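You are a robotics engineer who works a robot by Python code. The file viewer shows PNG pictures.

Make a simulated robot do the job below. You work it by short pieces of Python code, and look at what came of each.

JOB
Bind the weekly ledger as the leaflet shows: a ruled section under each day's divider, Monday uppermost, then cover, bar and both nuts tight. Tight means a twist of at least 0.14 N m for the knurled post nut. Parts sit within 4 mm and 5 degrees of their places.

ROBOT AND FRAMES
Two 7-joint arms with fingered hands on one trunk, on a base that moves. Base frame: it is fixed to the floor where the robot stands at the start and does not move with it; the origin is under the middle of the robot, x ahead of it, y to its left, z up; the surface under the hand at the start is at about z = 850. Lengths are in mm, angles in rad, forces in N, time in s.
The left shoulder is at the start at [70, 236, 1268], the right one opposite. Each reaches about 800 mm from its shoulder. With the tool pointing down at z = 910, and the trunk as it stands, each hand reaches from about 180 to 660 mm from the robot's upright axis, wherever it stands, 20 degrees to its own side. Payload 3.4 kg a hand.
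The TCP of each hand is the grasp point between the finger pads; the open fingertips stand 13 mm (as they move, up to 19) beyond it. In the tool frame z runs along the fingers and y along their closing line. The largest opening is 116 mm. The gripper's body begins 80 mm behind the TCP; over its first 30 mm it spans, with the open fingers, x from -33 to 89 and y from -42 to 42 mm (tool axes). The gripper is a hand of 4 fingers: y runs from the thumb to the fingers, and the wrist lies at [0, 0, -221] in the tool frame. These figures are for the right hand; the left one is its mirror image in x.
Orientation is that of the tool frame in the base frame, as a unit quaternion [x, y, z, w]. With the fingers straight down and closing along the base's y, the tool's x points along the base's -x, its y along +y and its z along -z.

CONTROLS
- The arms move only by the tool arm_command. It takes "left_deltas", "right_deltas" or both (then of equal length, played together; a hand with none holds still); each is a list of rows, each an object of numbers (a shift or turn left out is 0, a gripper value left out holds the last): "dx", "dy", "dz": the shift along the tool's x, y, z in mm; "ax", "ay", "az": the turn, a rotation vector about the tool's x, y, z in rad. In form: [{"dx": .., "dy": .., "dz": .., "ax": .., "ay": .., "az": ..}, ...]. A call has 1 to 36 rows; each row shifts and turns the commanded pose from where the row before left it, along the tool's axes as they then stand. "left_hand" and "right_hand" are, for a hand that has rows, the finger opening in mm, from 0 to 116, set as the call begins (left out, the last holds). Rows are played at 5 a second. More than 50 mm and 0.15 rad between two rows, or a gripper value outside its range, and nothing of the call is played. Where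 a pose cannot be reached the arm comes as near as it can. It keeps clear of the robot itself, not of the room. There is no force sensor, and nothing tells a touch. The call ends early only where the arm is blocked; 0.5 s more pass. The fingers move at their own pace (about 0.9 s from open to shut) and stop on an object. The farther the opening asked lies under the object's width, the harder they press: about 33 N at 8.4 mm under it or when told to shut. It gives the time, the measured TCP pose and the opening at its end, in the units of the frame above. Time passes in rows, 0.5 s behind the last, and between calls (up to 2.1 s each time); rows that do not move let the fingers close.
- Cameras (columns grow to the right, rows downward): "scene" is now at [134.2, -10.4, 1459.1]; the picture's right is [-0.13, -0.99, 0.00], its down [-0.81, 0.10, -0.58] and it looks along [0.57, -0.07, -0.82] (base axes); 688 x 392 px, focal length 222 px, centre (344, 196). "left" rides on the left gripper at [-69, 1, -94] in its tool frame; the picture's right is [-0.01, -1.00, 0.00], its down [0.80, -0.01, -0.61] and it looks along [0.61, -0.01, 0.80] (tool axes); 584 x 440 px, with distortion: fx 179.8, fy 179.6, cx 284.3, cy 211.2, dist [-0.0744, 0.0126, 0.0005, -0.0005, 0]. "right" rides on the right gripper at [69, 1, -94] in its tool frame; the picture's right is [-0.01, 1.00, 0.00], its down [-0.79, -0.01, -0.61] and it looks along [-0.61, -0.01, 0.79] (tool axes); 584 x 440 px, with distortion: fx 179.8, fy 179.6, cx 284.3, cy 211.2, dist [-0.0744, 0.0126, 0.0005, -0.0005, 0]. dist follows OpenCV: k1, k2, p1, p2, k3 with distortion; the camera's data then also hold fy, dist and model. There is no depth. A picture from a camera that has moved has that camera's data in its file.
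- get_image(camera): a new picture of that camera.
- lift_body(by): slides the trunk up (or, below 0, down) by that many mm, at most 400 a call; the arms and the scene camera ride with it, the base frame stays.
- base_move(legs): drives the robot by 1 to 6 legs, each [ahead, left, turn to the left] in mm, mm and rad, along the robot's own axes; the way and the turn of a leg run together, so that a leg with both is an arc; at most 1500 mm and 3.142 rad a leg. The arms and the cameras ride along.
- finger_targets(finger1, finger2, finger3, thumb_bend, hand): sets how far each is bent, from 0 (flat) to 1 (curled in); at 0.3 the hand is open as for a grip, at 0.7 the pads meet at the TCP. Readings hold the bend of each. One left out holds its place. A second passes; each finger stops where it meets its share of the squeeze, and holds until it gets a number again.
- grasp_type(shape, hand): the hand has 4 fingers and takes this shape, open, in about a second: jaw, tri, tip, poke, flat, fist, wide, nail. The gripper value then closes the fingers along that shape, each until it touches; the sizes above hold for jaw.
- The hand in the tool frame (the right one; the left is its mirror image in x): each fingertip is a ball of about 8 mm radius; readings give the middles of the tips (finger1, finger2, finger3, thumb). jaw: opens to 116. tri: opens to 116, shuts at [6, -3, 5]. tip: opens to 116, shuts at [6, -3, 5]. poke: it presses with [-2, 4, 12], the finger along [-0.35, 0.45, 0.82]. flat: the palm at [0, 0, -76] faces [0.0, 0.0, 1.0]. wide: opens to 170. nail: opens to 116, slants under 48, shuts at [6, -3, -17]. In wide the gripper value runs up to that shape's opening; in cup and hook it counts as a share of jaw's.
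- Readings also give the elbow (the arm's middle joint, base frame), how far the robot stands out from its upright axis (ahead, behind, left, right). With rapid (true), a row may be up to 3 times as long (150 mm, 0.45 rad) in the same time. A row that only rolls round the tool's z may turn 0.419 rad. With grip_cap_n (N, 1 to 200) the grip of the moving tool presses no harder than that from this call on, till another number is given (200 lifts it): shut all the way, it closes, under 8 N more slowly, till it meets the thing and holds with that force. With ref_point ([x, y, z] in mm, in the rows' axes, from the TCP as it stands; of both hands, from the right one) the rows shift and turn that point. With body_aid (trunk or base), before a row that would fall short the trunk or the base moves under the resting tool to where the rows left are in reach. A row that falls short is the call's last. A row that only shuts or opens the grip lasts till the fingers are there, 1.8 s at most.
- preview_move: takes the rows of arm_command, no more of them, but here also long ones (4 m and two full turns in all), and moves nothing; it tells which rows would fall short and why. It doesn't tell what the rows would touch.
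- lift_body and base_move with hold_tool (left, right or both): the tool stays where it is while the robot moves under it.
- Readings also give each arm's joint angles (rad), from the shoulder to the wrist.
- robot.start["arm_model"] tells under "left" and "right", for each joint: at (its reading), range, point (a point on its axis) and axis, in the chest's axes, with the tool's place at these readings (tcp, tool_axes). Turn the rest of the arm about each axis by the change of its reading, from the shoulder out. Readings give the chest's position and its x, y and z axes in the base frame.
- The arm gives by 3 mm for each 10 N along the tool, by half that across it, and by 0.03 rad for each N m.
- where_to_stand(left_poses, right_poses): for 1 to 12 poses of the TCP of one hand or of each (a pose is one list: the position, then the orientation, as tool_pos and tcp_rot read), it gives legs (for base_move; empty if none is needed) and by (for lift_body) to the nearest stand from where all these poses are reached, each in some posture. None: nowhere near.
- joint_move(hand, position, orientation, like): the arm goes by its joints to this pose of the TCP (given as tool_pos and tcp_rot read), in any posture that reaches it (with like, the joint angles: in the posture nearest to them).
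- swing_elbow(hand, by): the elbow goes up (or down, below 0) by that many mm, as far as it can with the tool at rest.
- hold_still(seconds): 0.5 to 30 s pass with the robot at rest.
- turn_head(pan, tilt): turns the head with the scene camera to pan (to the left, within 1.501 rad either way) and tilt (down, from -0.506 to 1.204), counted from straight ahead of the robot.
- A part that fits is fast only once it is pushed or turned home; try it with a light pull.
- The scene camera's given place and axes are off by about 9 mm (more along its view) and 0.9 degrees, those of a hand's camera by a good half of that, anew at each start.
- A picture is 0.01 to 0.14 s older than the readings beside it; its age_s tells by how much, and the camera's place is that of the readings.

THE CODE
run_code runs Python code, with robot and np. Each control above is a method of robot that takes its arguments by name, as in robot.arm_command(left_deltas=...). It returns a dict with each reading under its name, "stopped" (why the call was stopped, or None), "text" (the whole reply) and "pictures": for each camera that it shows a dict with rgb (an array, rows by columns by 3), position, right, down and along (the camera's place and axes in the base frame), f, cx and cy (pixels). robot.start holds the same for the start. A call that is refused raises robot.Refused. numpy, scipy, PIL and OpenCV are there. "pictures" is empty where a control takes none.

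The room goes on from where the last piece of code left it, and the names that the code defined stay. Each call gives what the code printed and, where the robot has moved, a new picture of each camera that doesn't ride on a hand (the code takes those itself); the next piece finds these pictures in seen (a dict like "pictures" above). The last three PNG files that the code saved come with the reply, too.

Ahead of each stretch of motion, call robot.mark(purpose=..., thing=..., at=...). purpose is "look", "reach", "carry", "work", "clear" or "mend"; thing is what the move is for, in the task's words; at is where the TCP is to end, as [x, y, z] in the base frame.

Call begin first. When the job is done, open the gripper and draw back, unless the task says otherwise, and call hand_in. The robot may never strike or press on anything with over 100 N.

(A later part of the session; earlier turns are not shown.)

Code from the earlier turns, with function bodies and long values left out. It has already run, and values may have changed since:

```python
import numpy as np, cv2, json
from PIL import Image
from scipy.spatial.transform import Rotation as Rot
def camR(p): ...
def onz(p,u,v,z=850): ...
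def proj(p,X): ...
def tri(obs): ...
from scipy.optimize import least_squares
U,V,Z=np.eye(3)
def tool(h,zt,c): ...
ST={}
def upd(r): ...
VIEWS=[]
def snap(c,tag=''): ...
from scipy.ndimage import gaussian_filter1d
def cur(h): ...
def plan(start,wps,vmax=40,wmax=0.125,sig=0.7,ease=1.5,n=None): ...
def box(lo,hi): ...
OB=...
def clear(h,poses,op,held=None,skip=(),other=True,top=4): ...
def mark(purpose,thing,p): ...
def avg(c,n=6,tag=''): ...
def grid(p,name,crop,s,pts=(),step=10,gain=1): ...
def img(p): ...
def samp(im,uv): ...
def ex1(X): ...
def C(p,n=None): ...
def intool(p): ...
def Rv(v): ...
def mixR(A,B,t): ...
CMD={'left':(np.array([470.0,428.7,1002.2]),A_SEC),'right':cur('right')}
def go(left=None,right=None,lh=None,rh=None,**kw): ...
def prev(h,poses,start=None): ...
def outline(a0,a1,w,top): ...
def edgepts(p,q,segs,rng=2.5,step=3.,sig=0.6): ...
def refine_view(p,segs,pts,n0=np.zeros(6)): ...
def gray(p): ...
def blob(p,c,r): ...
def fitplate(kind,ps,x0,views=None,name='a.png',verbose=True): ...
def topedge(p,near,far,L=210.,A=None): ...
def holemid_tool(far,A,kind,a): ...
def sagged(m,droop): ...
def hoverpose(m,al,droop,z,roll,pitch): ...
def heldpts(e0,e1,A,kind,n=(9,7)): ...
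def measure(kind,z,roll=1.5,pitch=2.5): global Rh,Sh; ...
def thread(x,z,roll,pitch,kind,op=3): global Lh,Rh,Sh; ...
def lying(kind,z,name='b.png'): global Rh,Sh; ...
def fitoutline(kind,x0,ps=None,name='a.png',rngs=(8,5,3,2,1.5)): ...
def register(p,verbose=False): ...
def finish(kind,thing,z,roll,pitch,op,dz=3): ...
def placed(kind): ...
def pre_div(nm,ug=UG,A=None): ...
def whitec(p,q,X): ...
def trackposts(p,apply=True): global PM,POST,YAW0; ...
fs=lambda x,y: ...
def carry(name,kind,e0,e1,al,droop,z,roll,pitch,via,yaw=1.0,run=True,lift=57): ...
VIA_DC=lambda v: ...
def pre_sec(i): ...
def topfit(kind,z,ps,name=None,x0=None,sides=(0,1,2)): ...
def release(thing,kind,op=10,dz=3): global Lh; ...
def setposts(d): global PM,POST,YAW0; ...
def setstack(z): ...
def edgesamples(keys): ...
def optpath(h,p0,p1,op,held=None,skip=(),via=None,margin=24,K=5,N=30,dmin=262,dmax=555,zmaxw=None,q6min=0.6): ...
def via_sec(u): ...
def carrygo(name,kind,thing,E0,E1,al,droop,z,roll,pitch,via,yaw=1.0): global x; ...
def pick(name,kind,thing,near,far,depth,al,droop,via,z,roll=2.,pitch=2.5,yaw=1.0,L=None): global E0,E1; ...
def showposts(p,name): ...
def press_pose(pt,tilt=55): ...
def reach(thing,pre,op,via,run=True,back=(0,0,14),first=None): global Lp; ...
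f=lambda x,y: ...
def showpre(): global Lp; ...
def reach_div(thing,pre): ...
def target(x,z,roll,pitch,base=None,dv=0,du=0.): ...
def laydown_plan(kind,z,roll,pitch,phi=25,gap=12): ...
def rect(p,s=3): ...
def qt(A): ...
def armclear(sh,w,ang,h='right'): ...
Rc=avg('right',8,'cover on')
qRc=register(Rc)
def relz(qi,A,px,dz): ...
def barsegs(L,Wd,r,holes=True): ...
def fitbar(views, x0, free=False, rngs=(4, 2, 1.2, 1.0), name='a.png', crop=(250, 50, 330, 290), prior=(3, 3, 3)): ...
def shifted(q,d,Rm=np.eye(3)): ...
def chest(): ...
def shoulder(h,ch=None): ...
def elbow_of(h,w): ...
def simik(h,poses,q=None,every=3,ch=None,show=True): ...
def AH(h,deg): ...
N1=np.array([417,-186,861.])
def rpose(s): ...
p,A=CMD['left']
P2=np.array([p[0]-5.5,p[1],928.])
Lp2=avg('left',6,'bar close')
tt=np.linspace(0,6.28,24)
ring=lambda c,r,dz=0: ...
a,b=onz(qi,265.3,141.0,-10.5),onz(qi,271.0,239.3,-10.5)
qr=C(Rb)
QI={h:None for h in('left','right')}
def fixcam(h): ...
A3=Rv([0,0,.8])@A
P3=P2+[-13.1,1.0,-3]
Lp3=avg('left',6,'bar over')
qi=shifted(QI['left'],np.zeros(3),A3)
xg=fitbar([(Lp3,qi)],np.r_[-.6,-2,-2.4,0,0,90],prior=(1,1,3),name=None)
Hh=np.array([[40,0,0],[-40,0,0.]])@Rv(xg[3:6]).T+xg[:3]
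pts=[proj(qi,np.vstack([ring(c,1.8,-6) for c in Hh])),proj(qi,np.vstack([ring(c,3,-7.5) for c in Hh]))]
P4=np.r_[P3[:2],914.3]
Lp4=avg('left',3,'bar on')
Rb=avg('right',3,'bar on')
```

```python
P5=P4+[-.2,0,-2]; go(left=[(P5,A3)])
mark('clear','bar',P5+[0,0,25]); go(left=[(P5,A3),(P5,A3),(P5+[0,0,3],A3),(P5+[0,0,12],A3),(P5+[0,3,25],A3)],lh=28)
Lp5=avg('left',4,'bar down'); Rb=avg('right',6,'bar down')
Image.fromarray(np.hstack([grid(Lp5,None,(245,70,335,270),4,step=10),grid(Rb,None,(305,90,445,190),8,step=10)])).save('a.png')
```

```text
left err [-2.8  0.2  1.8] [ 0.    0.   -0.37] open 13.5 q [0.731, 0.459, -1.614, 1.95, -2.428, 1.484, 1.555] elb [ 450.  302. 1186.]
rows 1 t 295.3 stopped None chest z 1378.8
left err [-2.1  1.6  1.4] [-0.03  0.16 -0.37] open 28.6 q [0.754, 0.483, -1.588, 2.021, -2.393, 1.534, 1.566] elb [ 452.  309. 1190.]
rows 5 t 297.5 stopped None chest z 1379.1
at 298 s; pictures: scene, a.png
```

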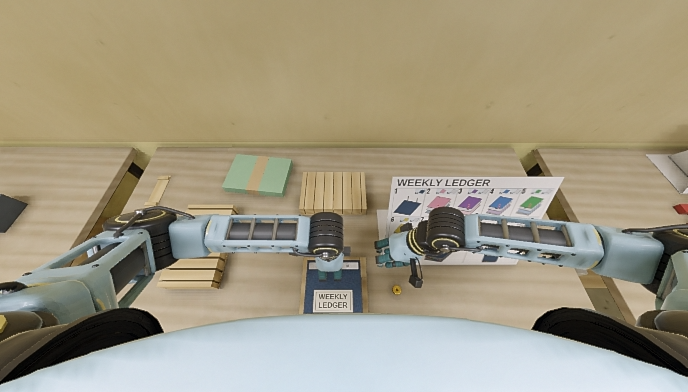

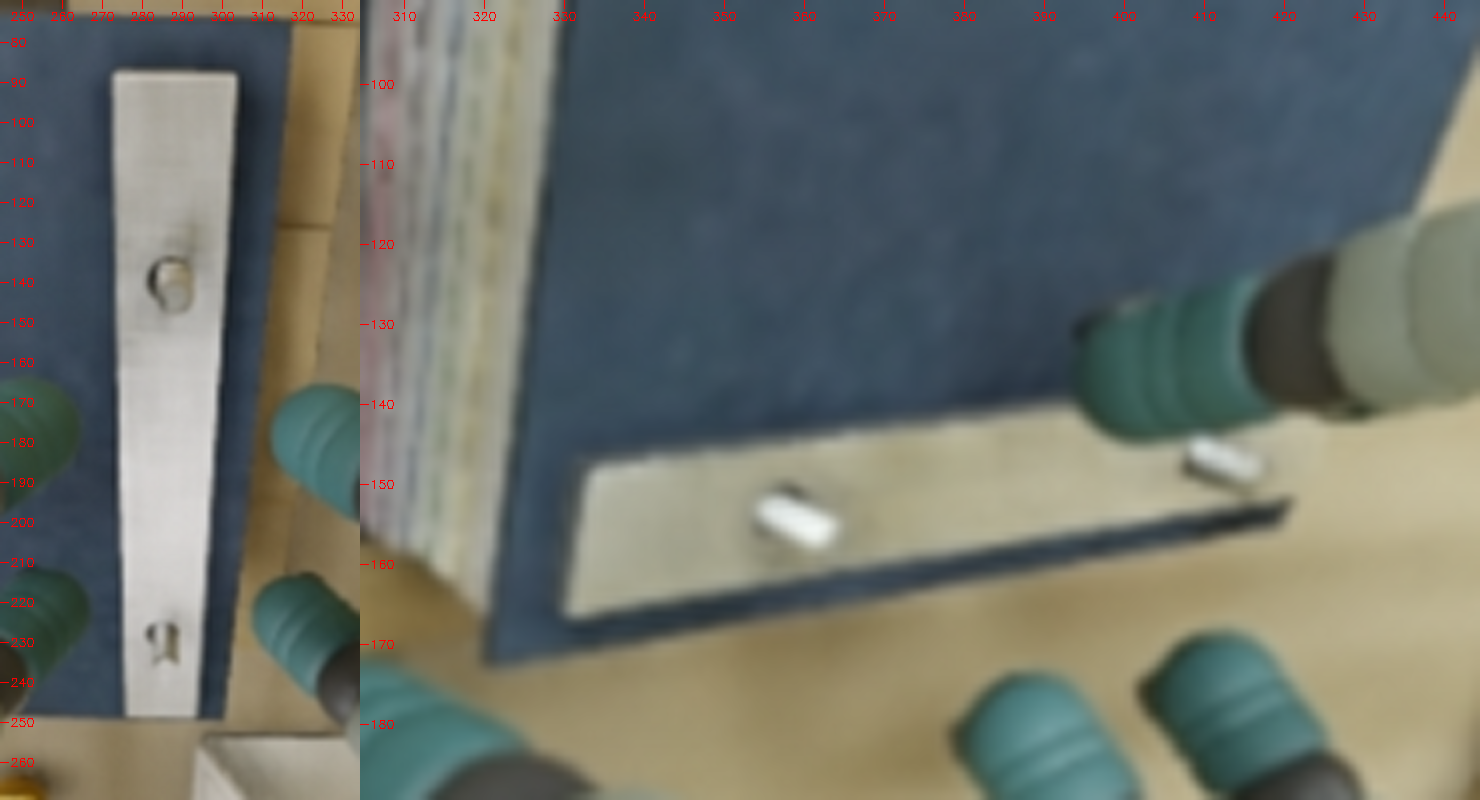

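```python
OB['stack']=box((276,-78,850),(494,78,903)); OB['bar']=box((468,-71,900),(487,71,906.5))
S3=avg('scene',4,'nut1'); print('nut1',onz(C(S3),*blob(S3,(397.5,290),5)[0],859).round(1))
A_OBS=tool('left',(0,-np.cos(np.radians(25)),-np.sin(np.radians(25))),-U); OBS=(np.array([497,136,902.]),A_OBS)
mid=optpath('left',CMD['left'],OBS,20,margin=25)
pll=plan(CMD['left'],mid,wmax=.14); print(len(pll),clear('left',pll[1:],20),prev('left',pll)); simik('left',pll,every=5)
pr,Ar=CMD['right']; h0=np.degrees(np.arctan2(Ar[1,0],Ar[0,0]))%360; tilt=Ar@AH('right',h0).T; HN1=375
def rpose(s):
    k=min(1,s*1.5); k=k*k*(3-2*k); kz=s*s*(3-2*s)
    return (pr+(np.r_[N1[:2],897]-pr)*np.array([k,k,kz]),mixR(tilt,np.eye(3),k)@AH('right',h0+(HN1-h0)*s))
plr=plan(CMD['right'],[rpose(s) for s in np.linspace(0,1,9)[1:]],wmax=0.145,sig=.3,ease=1.2)
print(len(plr),clear('right',plr,30),prev('right',plr)); simik('right',plr,every=6);
```

```text
nut1 [ 417.  -183.8  859. ]
15 [(('hand', 'table'), (15.0, 13)), (('hand', 'postL'), (24.2, 0)), (('hand', 'stack'), (24.6, 5)), (('hand', 'bar'), (24.8, 4))] every row is in reach
0 [481.   6. 942.] [-0.02 -0.02 -1.  ] [ 0.75  0.5  -1.56  2.01 -2.36  1.51  1.56] 0.0 0.0 [ 451.  312. 1195.] [ 486.   11. 1163.] 358
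5 [488.  61. 953.] [-0.23 -0.4  -0.89] [ 0.58  0.91 -1.28  2.04 -1.88  1.14  1.53] 0.0 0.0 [ 390.  404. 1226.] [ 539.  149. 1149.] 353
10 [492. 107. 926.] [-0.17 -0.76 -0.62] [ 0.28  1.07 -1.08  1.77 -1.18  0.85  1.18] 0.0 0.0 [ 334.  433. 1235.] [ 531.  276. 1063.] 411
14 [497. 136. 902.] [-0.   -0.91 -0.42] [ 0.05  1.   -0.92  1.5  -0.73  0.9   0.95] 0.0 0.0 [ 304.  424. 1214.] [497. 337. 996.] 461
25 [(('hand', 'nut1'), (22.2, 24)), (('hand', 'leaflet'), (24.0, 1)), (('hand', 'table'), (34.5, 24)), (('hand', 'stack'), (53.5, 24))] every row is in reach
0 [ 488. -142.  954.] [ 0.    0.37 -0.93] [ 0.81  1.06 -1.61  2.23 -2.2   0.91  2.74] 0.0 0.0 [ 390. -491. 1268.] [ 488. -223. 1160.] 307
6 [ 463. -157.  944.] [-0.    0.24 -0.97] [ 0.91  1.03 -1.79  2.28 -2.33  1.01  2.06] 0.0 0.0 [ 402. -487. 1273.] [ 464. -211. 1159.] 294
12 [ 427. -180.  924.] [-0.    0.05 -1.  ] [ 1.01  0.93 -2.02  2.31 -2.48  1.17  1.44] 0.0 0.0 [ 426. -470. 1270.] [ 427. -191. 1146.] 288
18 [ 417. -186.  905.] [-0.  0. -1.] [ 1.15  0.8  -2.24  2.26 -2.5   1.12  0.74] 0.0 0.0 [ 458. -447. 1279.] [ 417. -186. 1126.] 300
24 [ 417. -186.  897.] [ 0.  0. -1.] [ 1.32  0.65 -2.43  2.23 -2.48  1.    0.12] 0.0 0.0 [ 492. -419. 1301.] [ 417. -186. 1118.] 307
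at 298 s; pictures: scene
```

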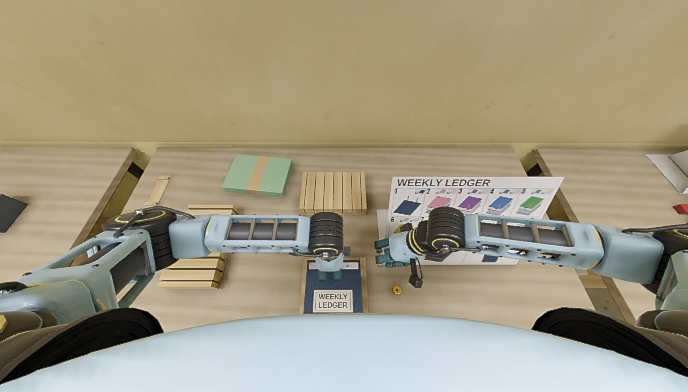

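```python
OBS=(np.array([497,136,910.]),A_OBS); mid=optpath('left',CMD['left'],OBS,16,margin=25); pll=plan(CMD['left'],mid,wmax=.12)
N1=np.array([417,-185,861.]); plr=plan(CMD['right'],[rpose(s) for s in np.linspace(0,1,9)[1:]],wmax=0.145,sig=.3,ease=1.2)
print(len(pll),clear('left',pll[1:],16,top=3))
mark('reach','first nut',N1+[0,0,2]); go(left=pll,right=plr,lh=10,rh=30)
Rn=avg('right',6,'nut1 pre'); Lo=avg('left',6,'obs')
Image.fromarray(np.hstack([grid(Rn,None,(230,110,340,250),6,step=10),grid(Lo,None,(215,50,355,190),6,step=10)])).save('a.png')
```

```text
17 [(('hand', 'postL'), (23.6, 0)), (('hand', 'table'), (24.0, 15)), (('hand', 'stack'), (24.7, 5))]
left err [-2.3 -0.4  1.4] [-0.07  0.12 -0.18] open 9.5 q [0.045, 1.058, -0.941, 1.576, -0.703, 0.867, 0.951] elb [ 303.  435. 1221.]
right err [-1.   2.1  0.8] [ 0.11  0.4  -0.15] open 29.6 q [1.15, 0.775, -2.257, 2.244, -2.512, 1.108, -0.012] elb [ 465. -441. 1277.]
rows 25 t 303.9 stopped None chest z 1376.2
at 304 s; pictures: scene, a.png
```

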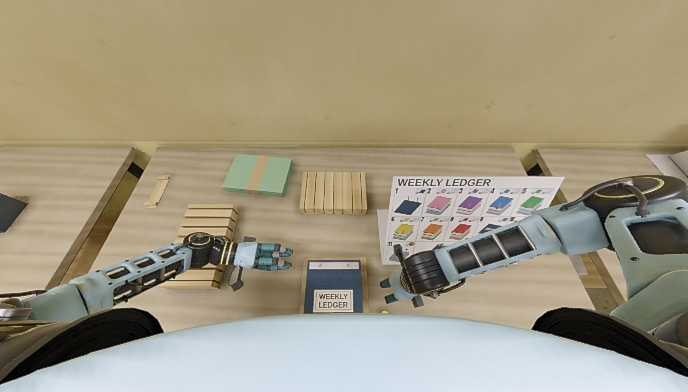

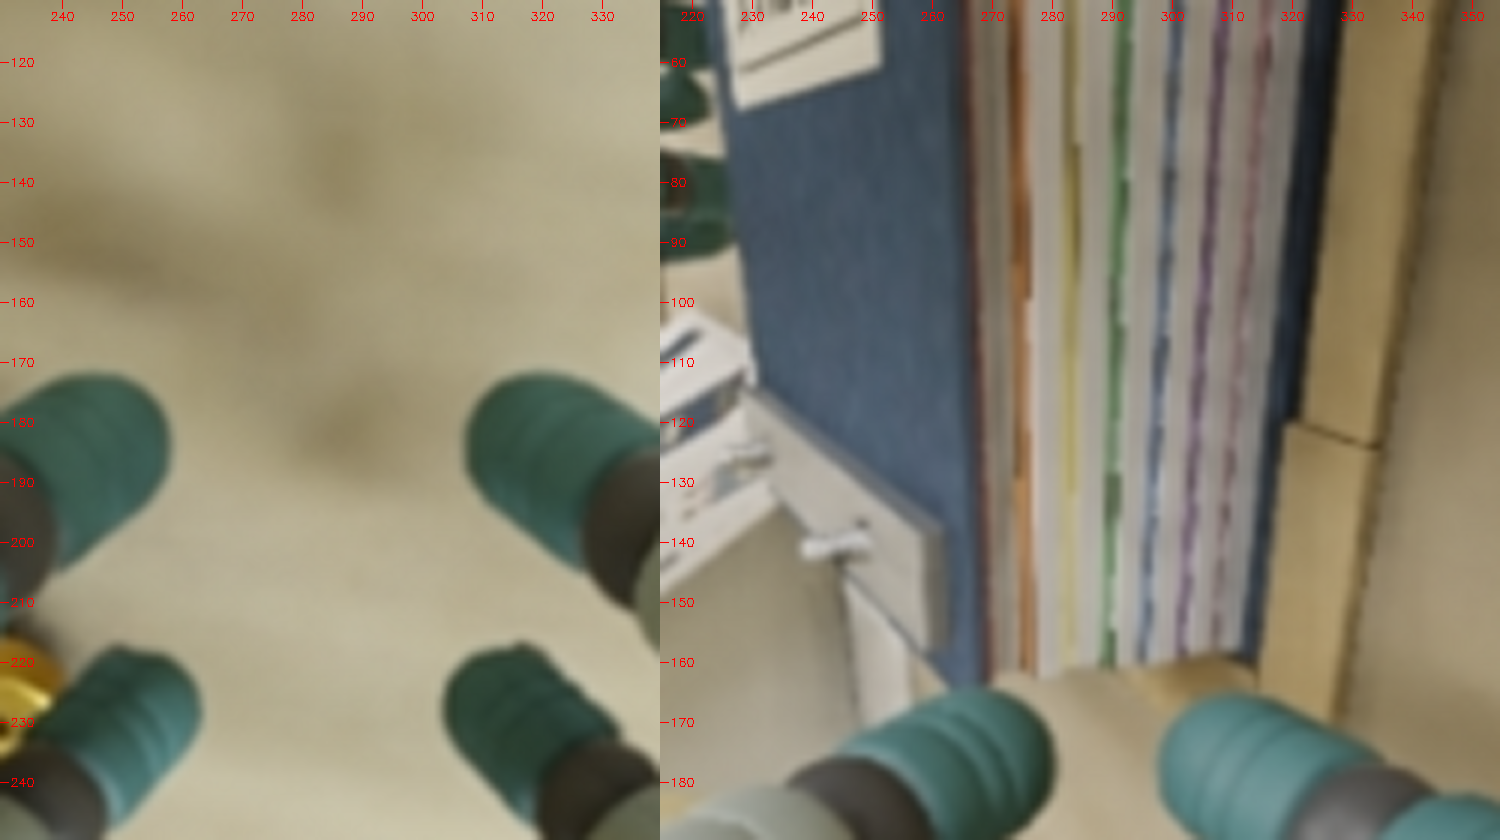

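```python
S4=avg('scene',4,'nut1 moved')
Image.fromarray(np.hstack([grid(S3,None,(360,230,450,325),8,step=10),grid(S4,None,(360,230,450,325),8,step=10)])).save('a.png')
grid(Rn,'b.png',(0,0,584,440),2,step=40); grid(Rn,'c.png',(190,195,270,265),12,step=10)
qn=shifted(QI['right'],cur('right')[0],cur('right')[1]); print(onz(qn,229,231,861).round(1), onz(C(S4),384,312,859).round(1))
print(ST['right_fingertips'],cur('right')[0])
```

```text
[ 351.3 -141.8  861. ] [ 357.8 -142.3  859. ]
[[18.4, 23.0, 3.8], [-18.7, 22.4, 5.5], [-19.0, -22.9, 5.1], [19.5, -22.9, 4.7]] [ 415.97 -182.87  897.8 ]
at 304 s; pictures: a.png, b.png, c.png
```

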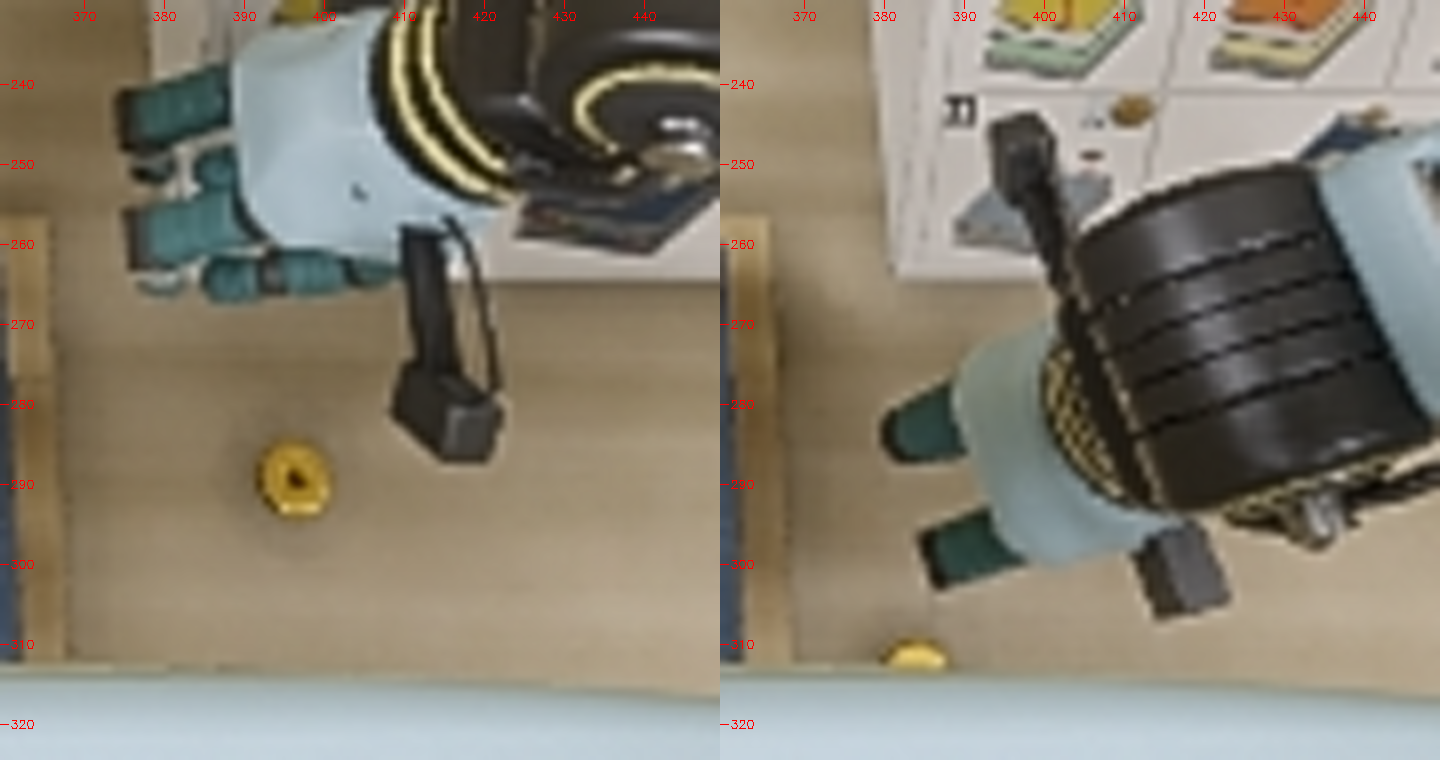

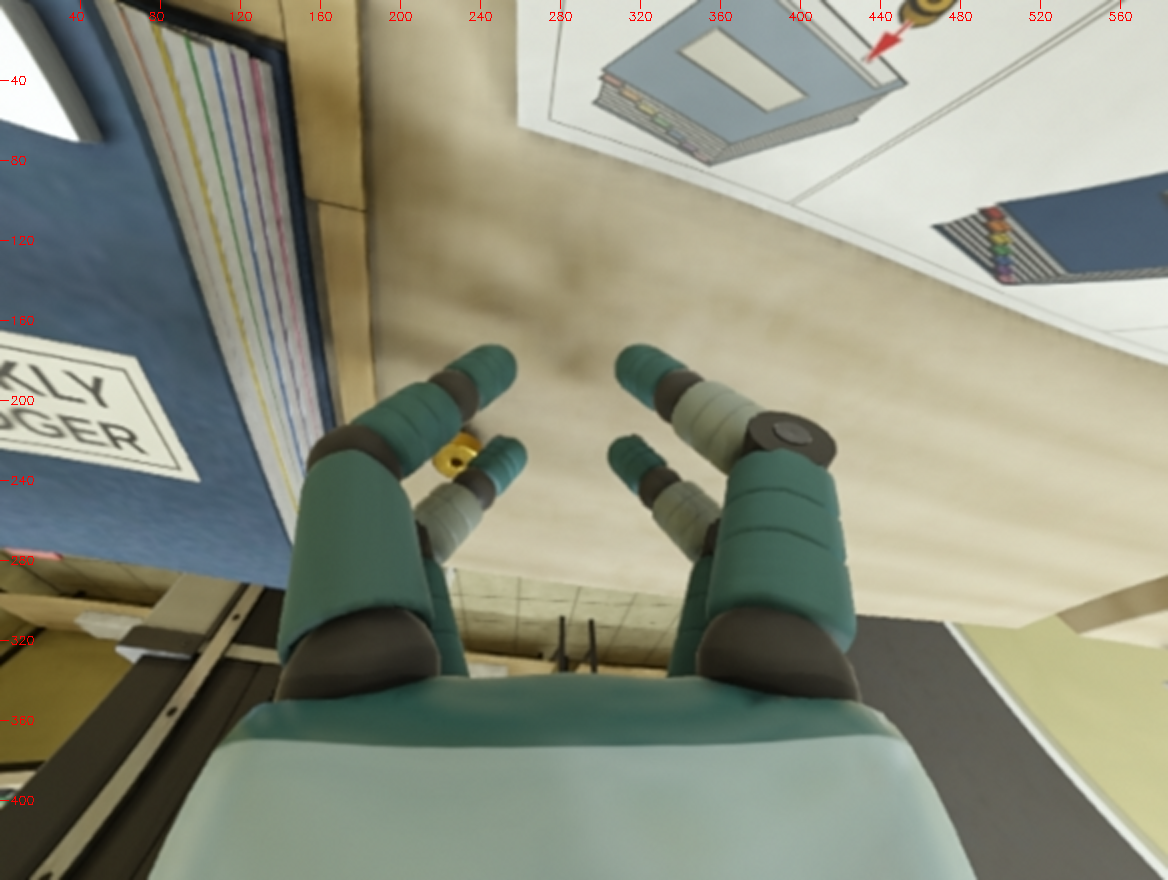

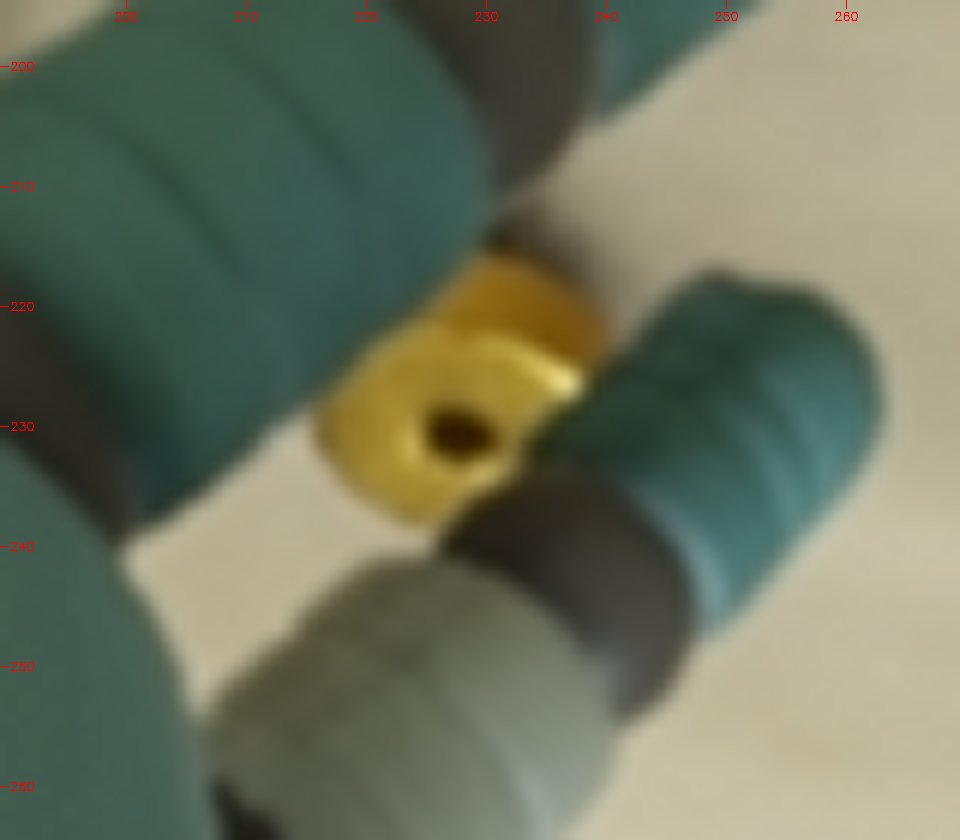

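```python
qs=C(S4)
for z in(858,862,866,870): print(z,onz(qn,227.8,230.7,z).round(1),onz(qs,384,314.2,z).round(1),onz(C(S3),396.3,289.3,z).round(1))
tt=np.linspace(0,6.28,40)
c=onz(qn,227.8,230.7,864)
grid(Rn,'c.png',(200,205,260,250),16,[proj(qn,ring(c,13)),proj(qn,ring(c,13,-10)),proj(qn,ring(c,3))],step=10)
# earlier close views of the first nut
a=grid(VIEWS[9],None,(150,60,205,115),14,step=10); b=grid(Rc,None,(150,60,205,115),14,step=10)
Image.fromarray(np.hstack([a,b])).save('a.png')
Image.fromarray(rect(Rn,4)[700:,:900]).save('b.png')
```

```text
858 [ 348.3 -140.   858. ] [ 352.4 -141.9  858. ] [ 417.  -185.2  858. ]
862 [ 352.5 -140.7  862. ] [ 352.3 -141.3  862. ] [ 416.5 -184.3  862. ]
866 [ 356.6 -141.4  866. ] [ 352.2 -140.6  866. ] [ 416.  -183.4  866. ]
870 [ 360.7 -142.1  870. ] [ 352.1 -139.9  870. ] [ 415.5 -182.5  870. ]
at 304 s; pictures: c.png, a.png, b.png
```

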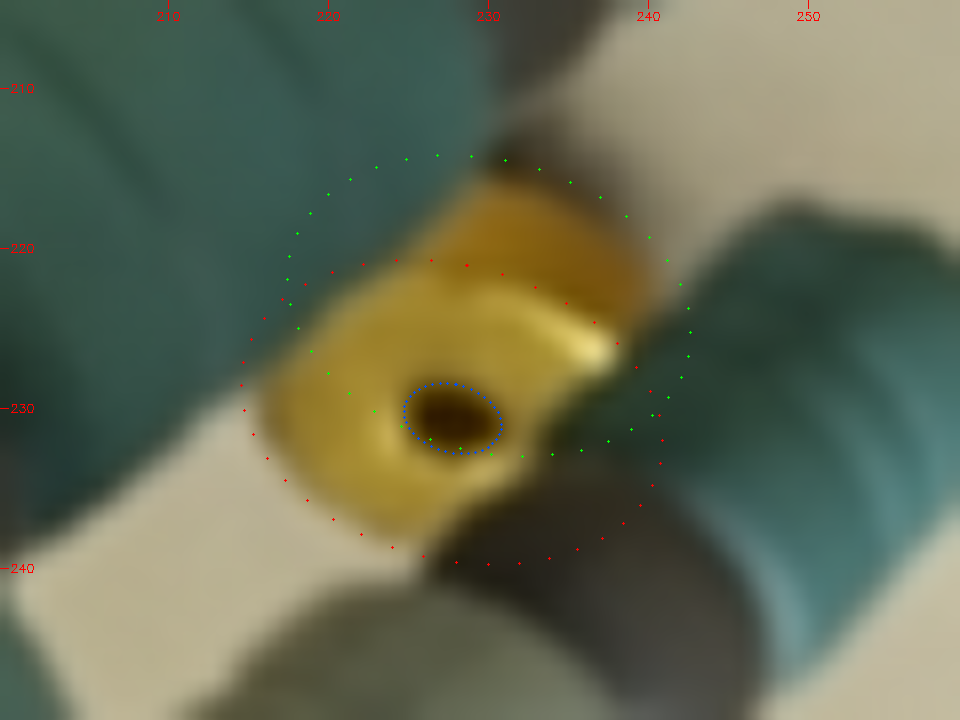

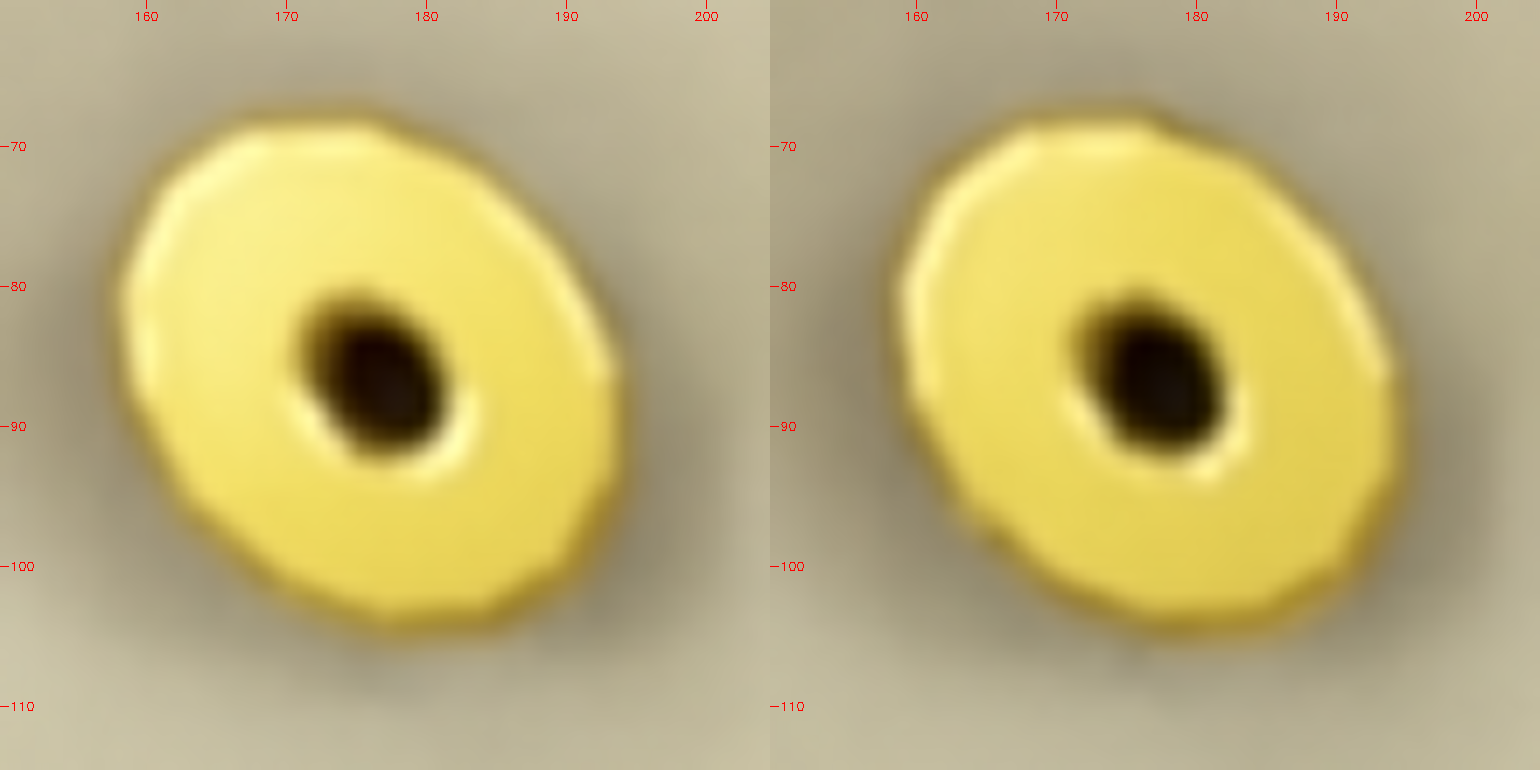

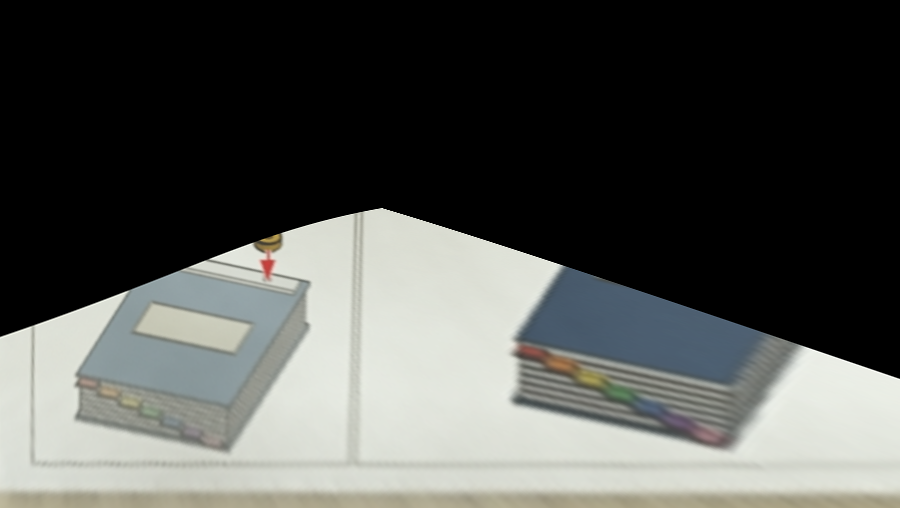

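```python
def outline_pts(p,c,r0,r1,n=72):
    im=img(p); rr=np.arange(r0,r1,.1); out=[]
    for a in np.linspace(0,2*np.pi,n,endpoint=False):
        d=np.array([np.cos(a),np.sin(a)]); pr_=samp(im,np.array(c)+rr[:,None]*d); y=(pr_[:,0]+pr_[:,1])/2-pr_[:,2]
        g=-gaussian_filter1d(y,6,order=1); out.append(np.array(c)+rr[g.argmax()]*d)
    return np.array(out)
E=outline_pts(Rc,(176.5,86),11,26)
X=np.array([onz(qRc,*e,860.5) for e in E])
s=least_squares(lambda x:np.linalg.norm(X[:,:2]-x[:2],axis=1)-x[2],[417,-186,12],loss='soft_l1',f_scale=.3); print(s.x.round(2),qRc['position'].round(1))
d=X[:,:2]-s.x[:2]; ang=np.arctan2(d[:,1],d[:,0]); rad=np.linalg.norm(d,axis=1)
print({k:round(abs(np.mean((rad-rad.mean())*np.exp(1j*k*ang))),3) for k in range(6,20)})
print([k for k in robot.start.keys()])
print({k:(v if k not in('axis','point','range','at') else '..') for k,v in robot.start['arm_model']['right'].items()})
```

```text
[ 417.46 -186.34   12.76] [ 415.3 -170.9 1043.9]
{6: np.float64(0.026), 7: np.float64(0.016), 8: np.float64(0.009), 9: np.float64(0.011), 10: np.float64(0.009), 11: np.float64(0.009), 12: np.float64(0.009), 13: np.float64(0.006), 14: np.float64(0.041), 15: np.float64(0.008), 16: np.float64(0.006), 17: np.float64(0.009), 18: np.float64(0.003), 19: np.float64(0.003)}
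['stopped', 'text', 'time_s', 'left_tool_pos', 'left_tcp_rot', 'left_opening', 'left_shape', 'left_bend', 'left_fingertips', 'left_joint angles', 'left_elbow', 'right_tool_pos', 'right_tcp_rot', 'right_opening', 'right_shape', 'right_bend', 'right_fingertips', 'right_joint angles', 'right_elbow', 'trunk travel left (down, up)', 'robot x, y, heading', 'stands out', 'chest position', 'chest axes', 'head pan, tilt', 'pictures', 'arm_model']
{'at': '..', 'range': '..', 'point': '..', 'axis': '..', 'slides': [False, False, False, False, False, False, False], 'tcp': [533.7, -214.7, -145.7], 'tool_axes': [[-1.0, 0.0, -0.0057], [0.0, 1.0, -0.0002], [0.0057, -0.0002, -1.0]]}
at 304 s; pictures: none, as the robot has not moved
```

```python
N1=np.array([352.4,-141,862.]); OB['nut1']=box(N1-[13,13,12],N1+[13,13,0])
print(clear('right',[CMD['right']],116,top=4))
mark('reach','first nut',N1+[0,0,0]); r=robot.grasp_type(shape='tri',hand='right'); upd(r); print({k:r[k] for k in r if k.startswith('right')},r['stopped'])
Rn2=snap('right','tri open'); grid(Rn2,'a.png',(0,0,584,440),2,step=40);
```

```text
[(('hand', 'nut1'), (26.6, 0)), (('hand', 'stack'), (30.0, 0)), (('hand', 'frame'), (33.0, 0)), (('hand', 'table'), (34.5, 0))]
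{'right_tool_pos': [320.0, -322.5, 897.8], 'right_tcp_rot': [0.998, -0.058, -0.003, -0.002], 'right_opening': 114.4, 'right_shape': 'tri', 'right_bend': [0.31, 0.31, 0.31, 0.31], 'right_fingertips': [[19.0, 65.3, 5.4], [-18.7, 65.4, 5.6], [-19.0, -65.2, 5.3], [19.3, -66.1, 4.9]], 'right_joint angles': [1.15, 0.775, -2.257, 2.244, -2.512, 1.108, -0.012], 'right_elbow': [270.5, -580.9, 1277.2]} None
at 305 s; pictures: scene, a.png
```

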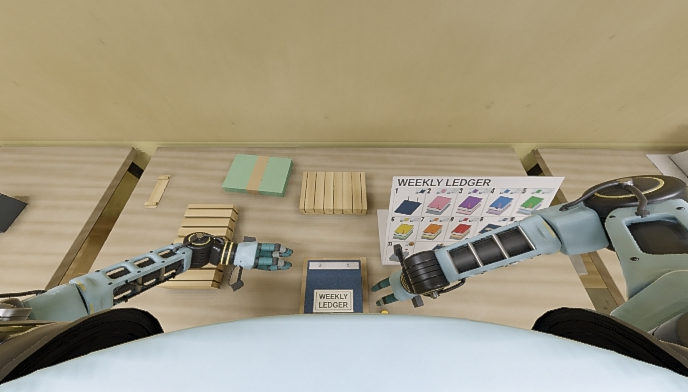

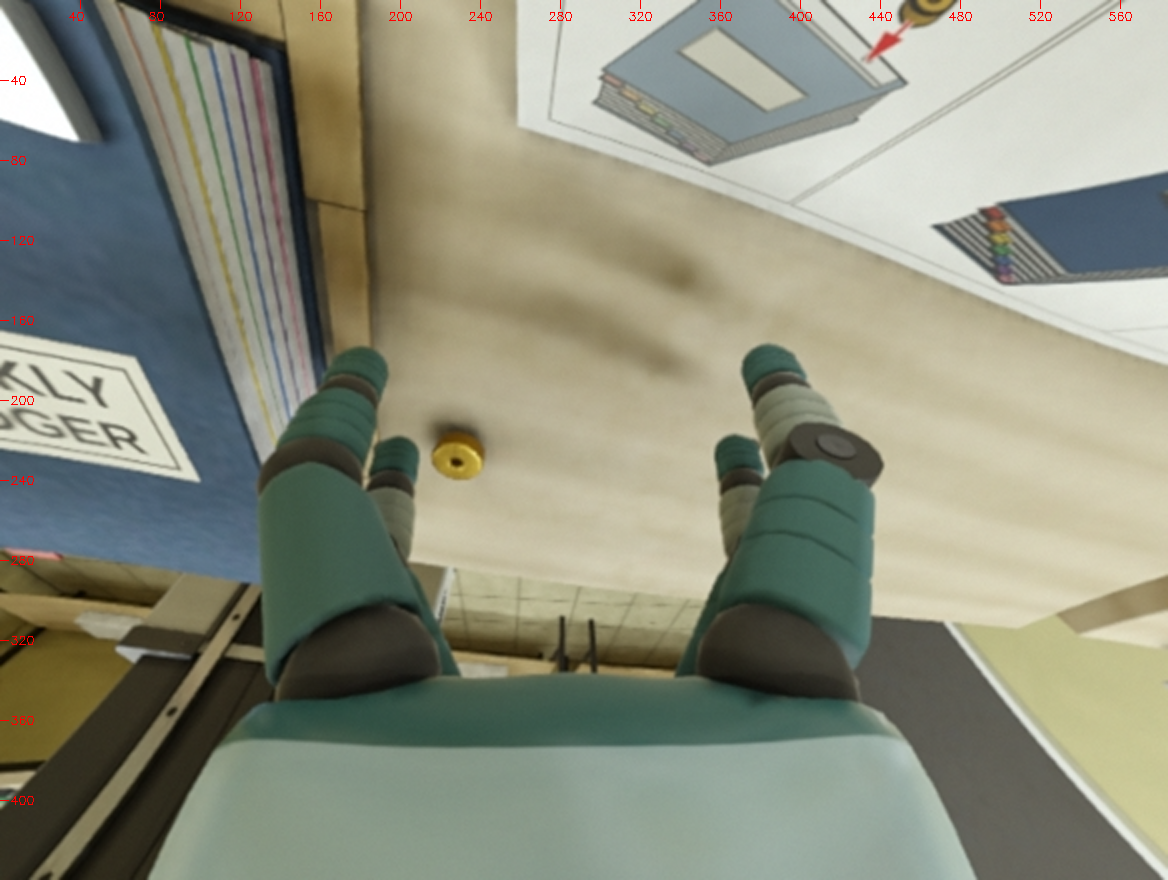

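```python
A5=AH('right',80); P5=np.r_[N1[:2],896]-A5@[6,-3,0]
p,A=CMD['right']; pl=plan(CMD['right'],[((p+P5)/2+[-6,-8,4],mixR(A,A5,.55)),(P5,A5)],wmax=.14)
print(len(pl),clear('right',pl[:3],100,top=2),clear('right',pl[2:],50,top=3)); t=prev('right',pl); print(t); simik('right',pl,every=5)
if t.startswith('every'):
    go(right=pl,rh=42); print(ST['right_fingertips'],ST['right_bend'])
    Rn3=avg('right',4,'tri 42'); grid(Rn3,'a.png',(140,100,440,340),4,step=20);
```

```text
10 [(('hand', 'nut1'), (23.4, 1)), (('hand', 'stack'), (33.4, 2))] [(('hand', 'nut1'), (23.0, 5)), (('hand', 'table'), (33.5, 7)), (('hand', 'frame'), (35.0, 7))]
every row is in reach
0 [ 414. -184.  897.] [-0.  0. -1.] [ 1.16  0.78 -2.27  2.25 -2.52  1.1  -0.05] 0.0 0.0 [ 463. -440. 1277.] [ 414. -184. 1119.] 302
5 [ 376. -170.  900.] [-0.  0. -1.] [ 1.23  0.6  -2.44  2.3  -2.59  1.11 -0.44] 0.0 0.0 [ 493. -403. 1278.] [ 376. -170. 1121.] 289
9 [ 354. -147.  896.] [-0. -0. -1.] [ 1.25  0.4  -2.5   2.28 -2.59  1.11 -0.67] 0.0 0.0 [ 516. -354. 1273.] [ 354. -147. 1117.] 294
right err [-1.8  2.2  1.2] [0.07 0.09 0.07] open 42.7 q [1.131, 0.496, -2.396, 2.281, -2.621, 1.196, -0.785] elb [ 497. -381. 1252.]
rows 10 t 307.4 stopped None chest z 1378.3
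[[19.1, 29.1, 5.2], [-17.9, 29.6, 4.3], [-19.1, -29.2, 4.7], [19.4, -28.5, 4.0]] [0.56, 0.56, 0.56, 0.55]
at 307 s; pictures: scene, a.png
```

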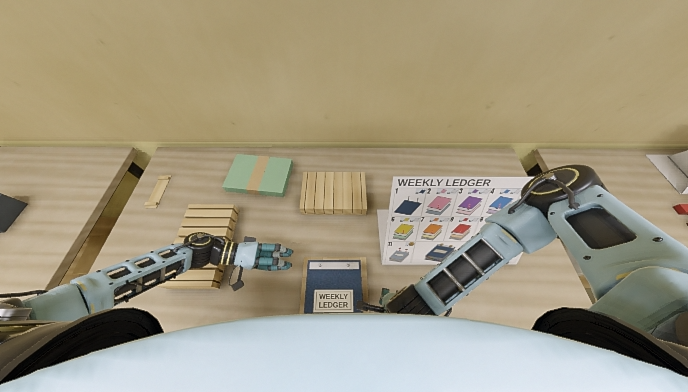

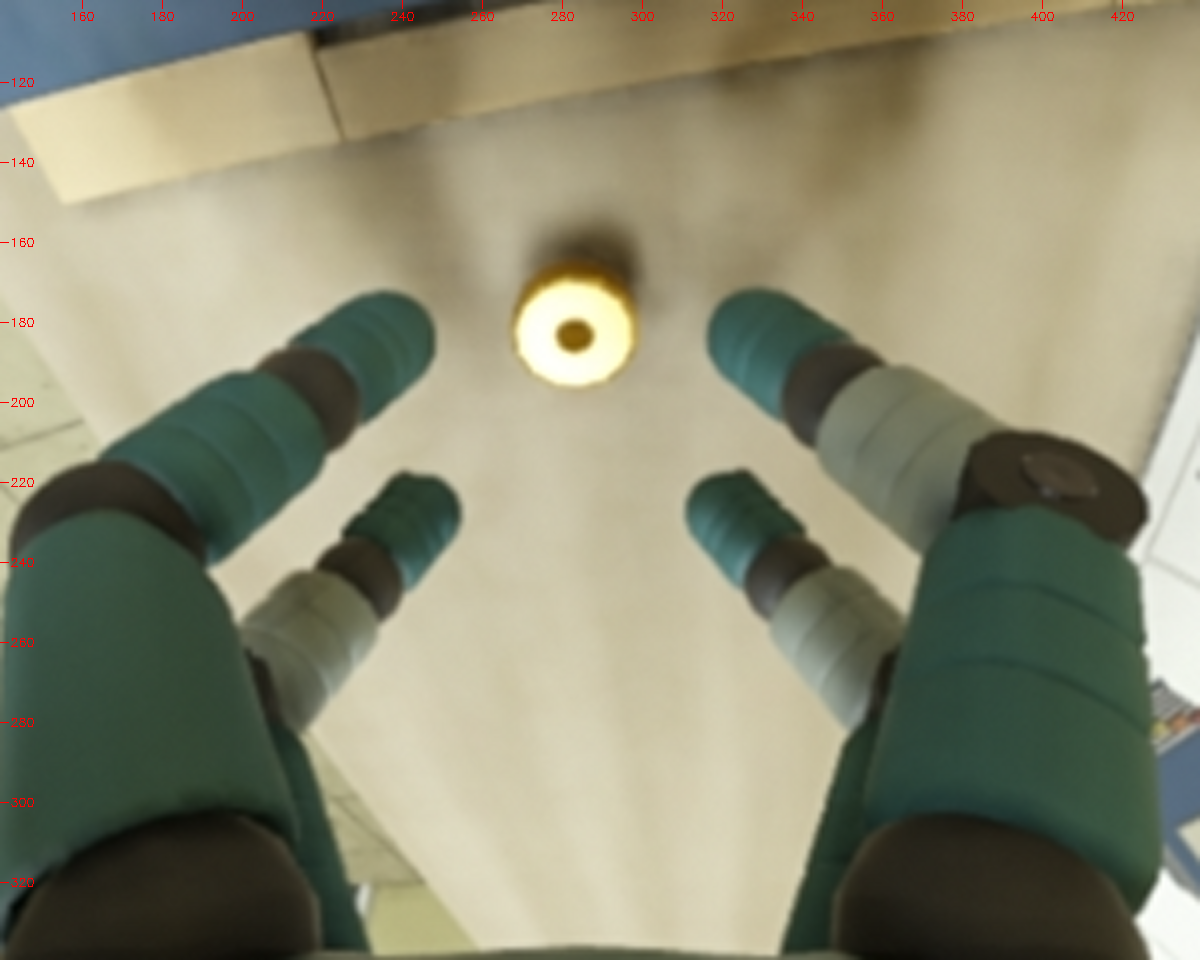

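```python
Rn2=VIEWS[-2] if VIEWS[-2]['tag']=='tri open' else Rn2
pA=(np.array([417,-185,897.]),AH('right',15)); pB=CMD['right']
qa=shifted(QI['right'],pA[0]+[-1.2,2.1,1],pA[1]); qb=shifted(QI['right'],pB[0]+[-1.5,2.1,1],pB[1])
X,e=tri([(qa,227.9,230.8),(qb,283.2,183.2)]); print(X.round(1),e)
c=onz(qb,283.2,183.2,X[2]); 
pts=lambda q:[proj(q,ring(X,12.3)),proj(q,ring(X,12.3,-10)),proj(q,ring(X,3))]
Image.fromarray(np.hstack([grid(Rn2,None,(208,203,252,247),18,pts(qa),step=5),grid(Rn3,None,(260,152,306,198),18,pts(qb),step=5)[:792]])).save('a.png')
for nm,px in (('near pair L',(238.5,184)),('near pair R',(326.5,183.3))): print(nm,onz(QI['right'],*px,4.6).round(1))
```

```text
[ 353.  -141.3  862.5] [array([0.1, 0.1]), array([ 0.1, -0.2])]
near pair L [ 19.6 -28.7   4.6]
near pair R [19.7 26.8  4.6]
at 307 s; pictures: a.png
```

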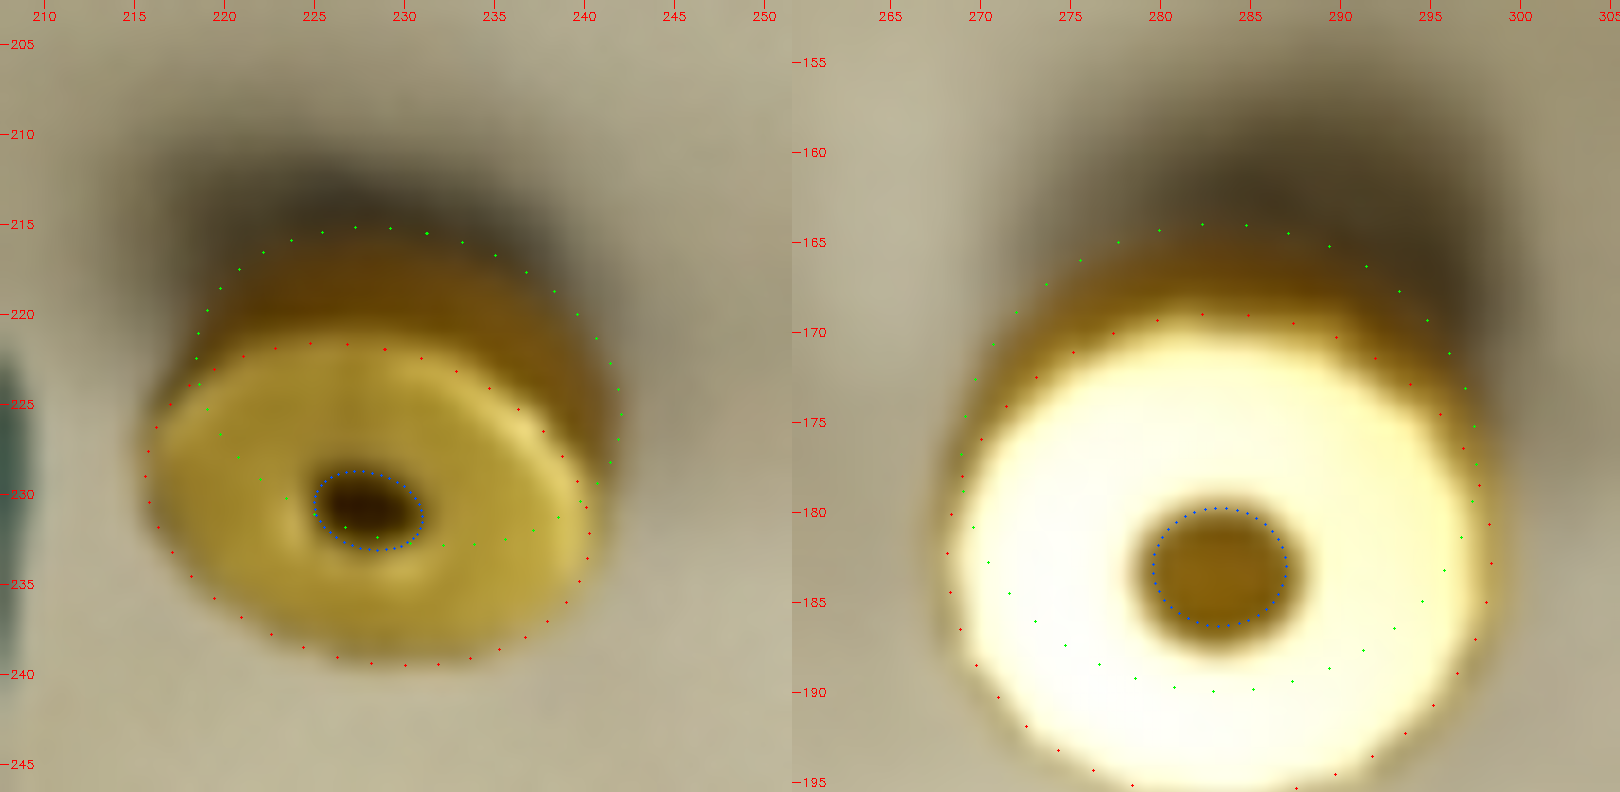

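```python
PC=onz(QI['right'],282.4,184.3,4.6); print('pinch centre',PC.round(2))
p,A=CMD['right']; nt=onz(QI['right'],283.2,183.3,897-862.5); print('nut in tool',nt.round(1))
G=p+A@(nt-np.r_[PC[:2],1.6]); print(G.round(1),clear('right',[(G,A)],38,top=4))
go(right=plan(CMD['right'],[(G+[0,0,12],A,11),(G,A,7)],sig=.4,ease=1),rh=38)
Rn4=avg('right',4,'nut1 around'); grid(Rn4,'a.png',(230,140,340,240),9,[proj(QI['right'],ring(np.r_[PC[:2],1.6],12.6)),proj(QI['right'],ring(np.r_[PC[:2],1.6],3.7))],step=10);
```

```text
pinch centre [19.11 -1.02  4.6 ]
nut in tool [ 3.7 -0.5 34.5]
[ 352.1 -162.7  863.1] [(('hand', 'table'), (0.6, 0)), (('hand', 'nut1'), (2.6, 0)), (('hand', 'frame'), (30.5, 0)), (('hand', 'stack'), (39.5, 0))]
right err [-1.9  2.1  1.1] [ 0.16  0.02 -0.09] open 36.8 q [1.009, 0.588, -2.365, 2.189, -2.712, 1.15, -0.885] elb [ 468. -400. 1232.]
rows 6 t 309.0 stopped None chest z 1376.1
at 309 s; pictures: scene, a.png
```

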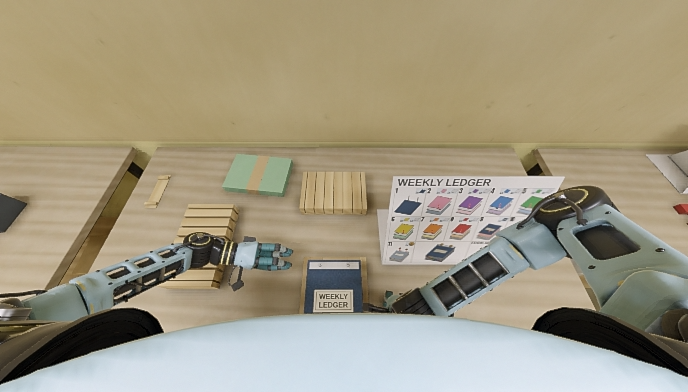

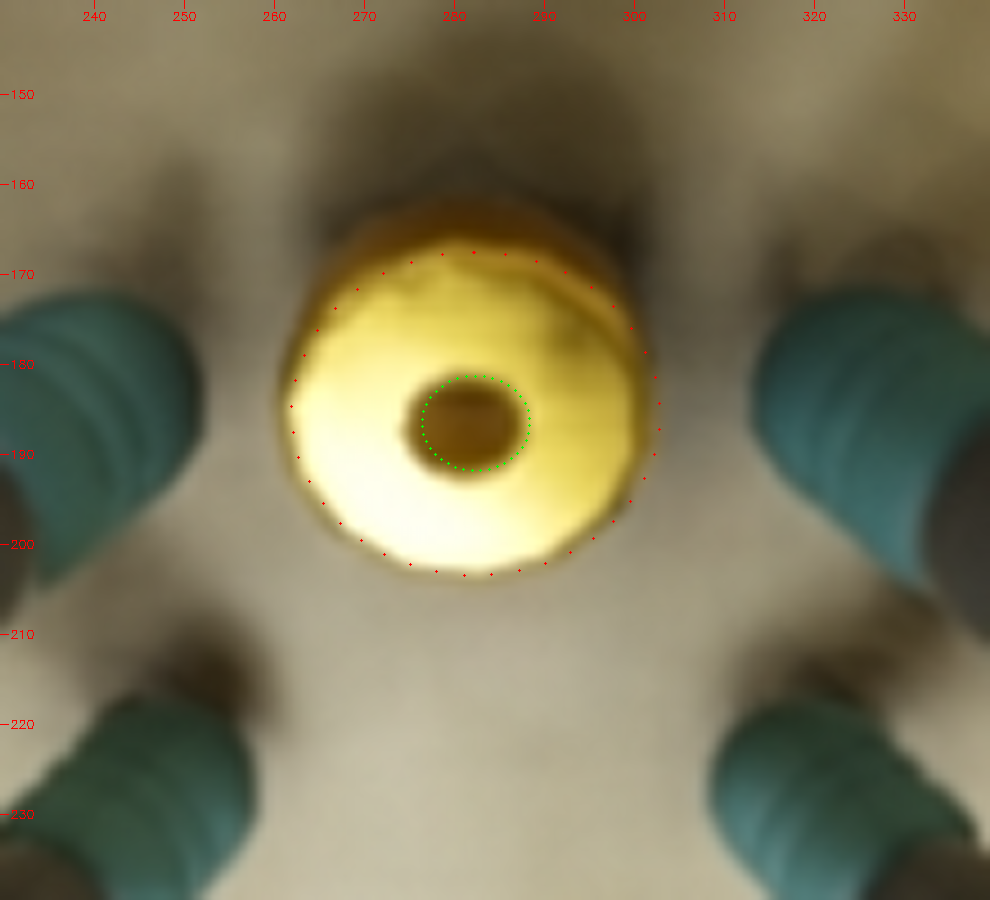

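```python
go(right=[CMD['right']],rh=0,grip_cap_n=20); print(ST['right_fingertips'],ST['right_bend'])
Rn5=avg('right',4,'nut1 grip')
a=grid(Rn5,None,(240,150,330,245),8,[proj(QI['right'],ring(np.r_[PC[:2],1.6],12.6)),proj(QI['right'],ring(np.r_[PC[:2],1.6],3.7))],step=10)
Image.fromarray(a).save('a.png')
```

```text
right err [-1.8  2.4  1.3] [ 0.07  0.09 -0.09] open 13.8 q [1.009, 0.586, -2.363, 2.189, -2.71, 1.152, -0.883] elb [ 470. -400. 1235.]
rows 1 t 310.4 stopped None chest z 1376.1
[[18.5, 19.7, 4.6], [-19.9, 8.8, 5.2], [-18.8, -6.4, 4.9], [18.8, -20.2, 4.5]] [0.62, 0.69, 0.71, 0.62]
at 310 s; pictures: scene, a.png
```

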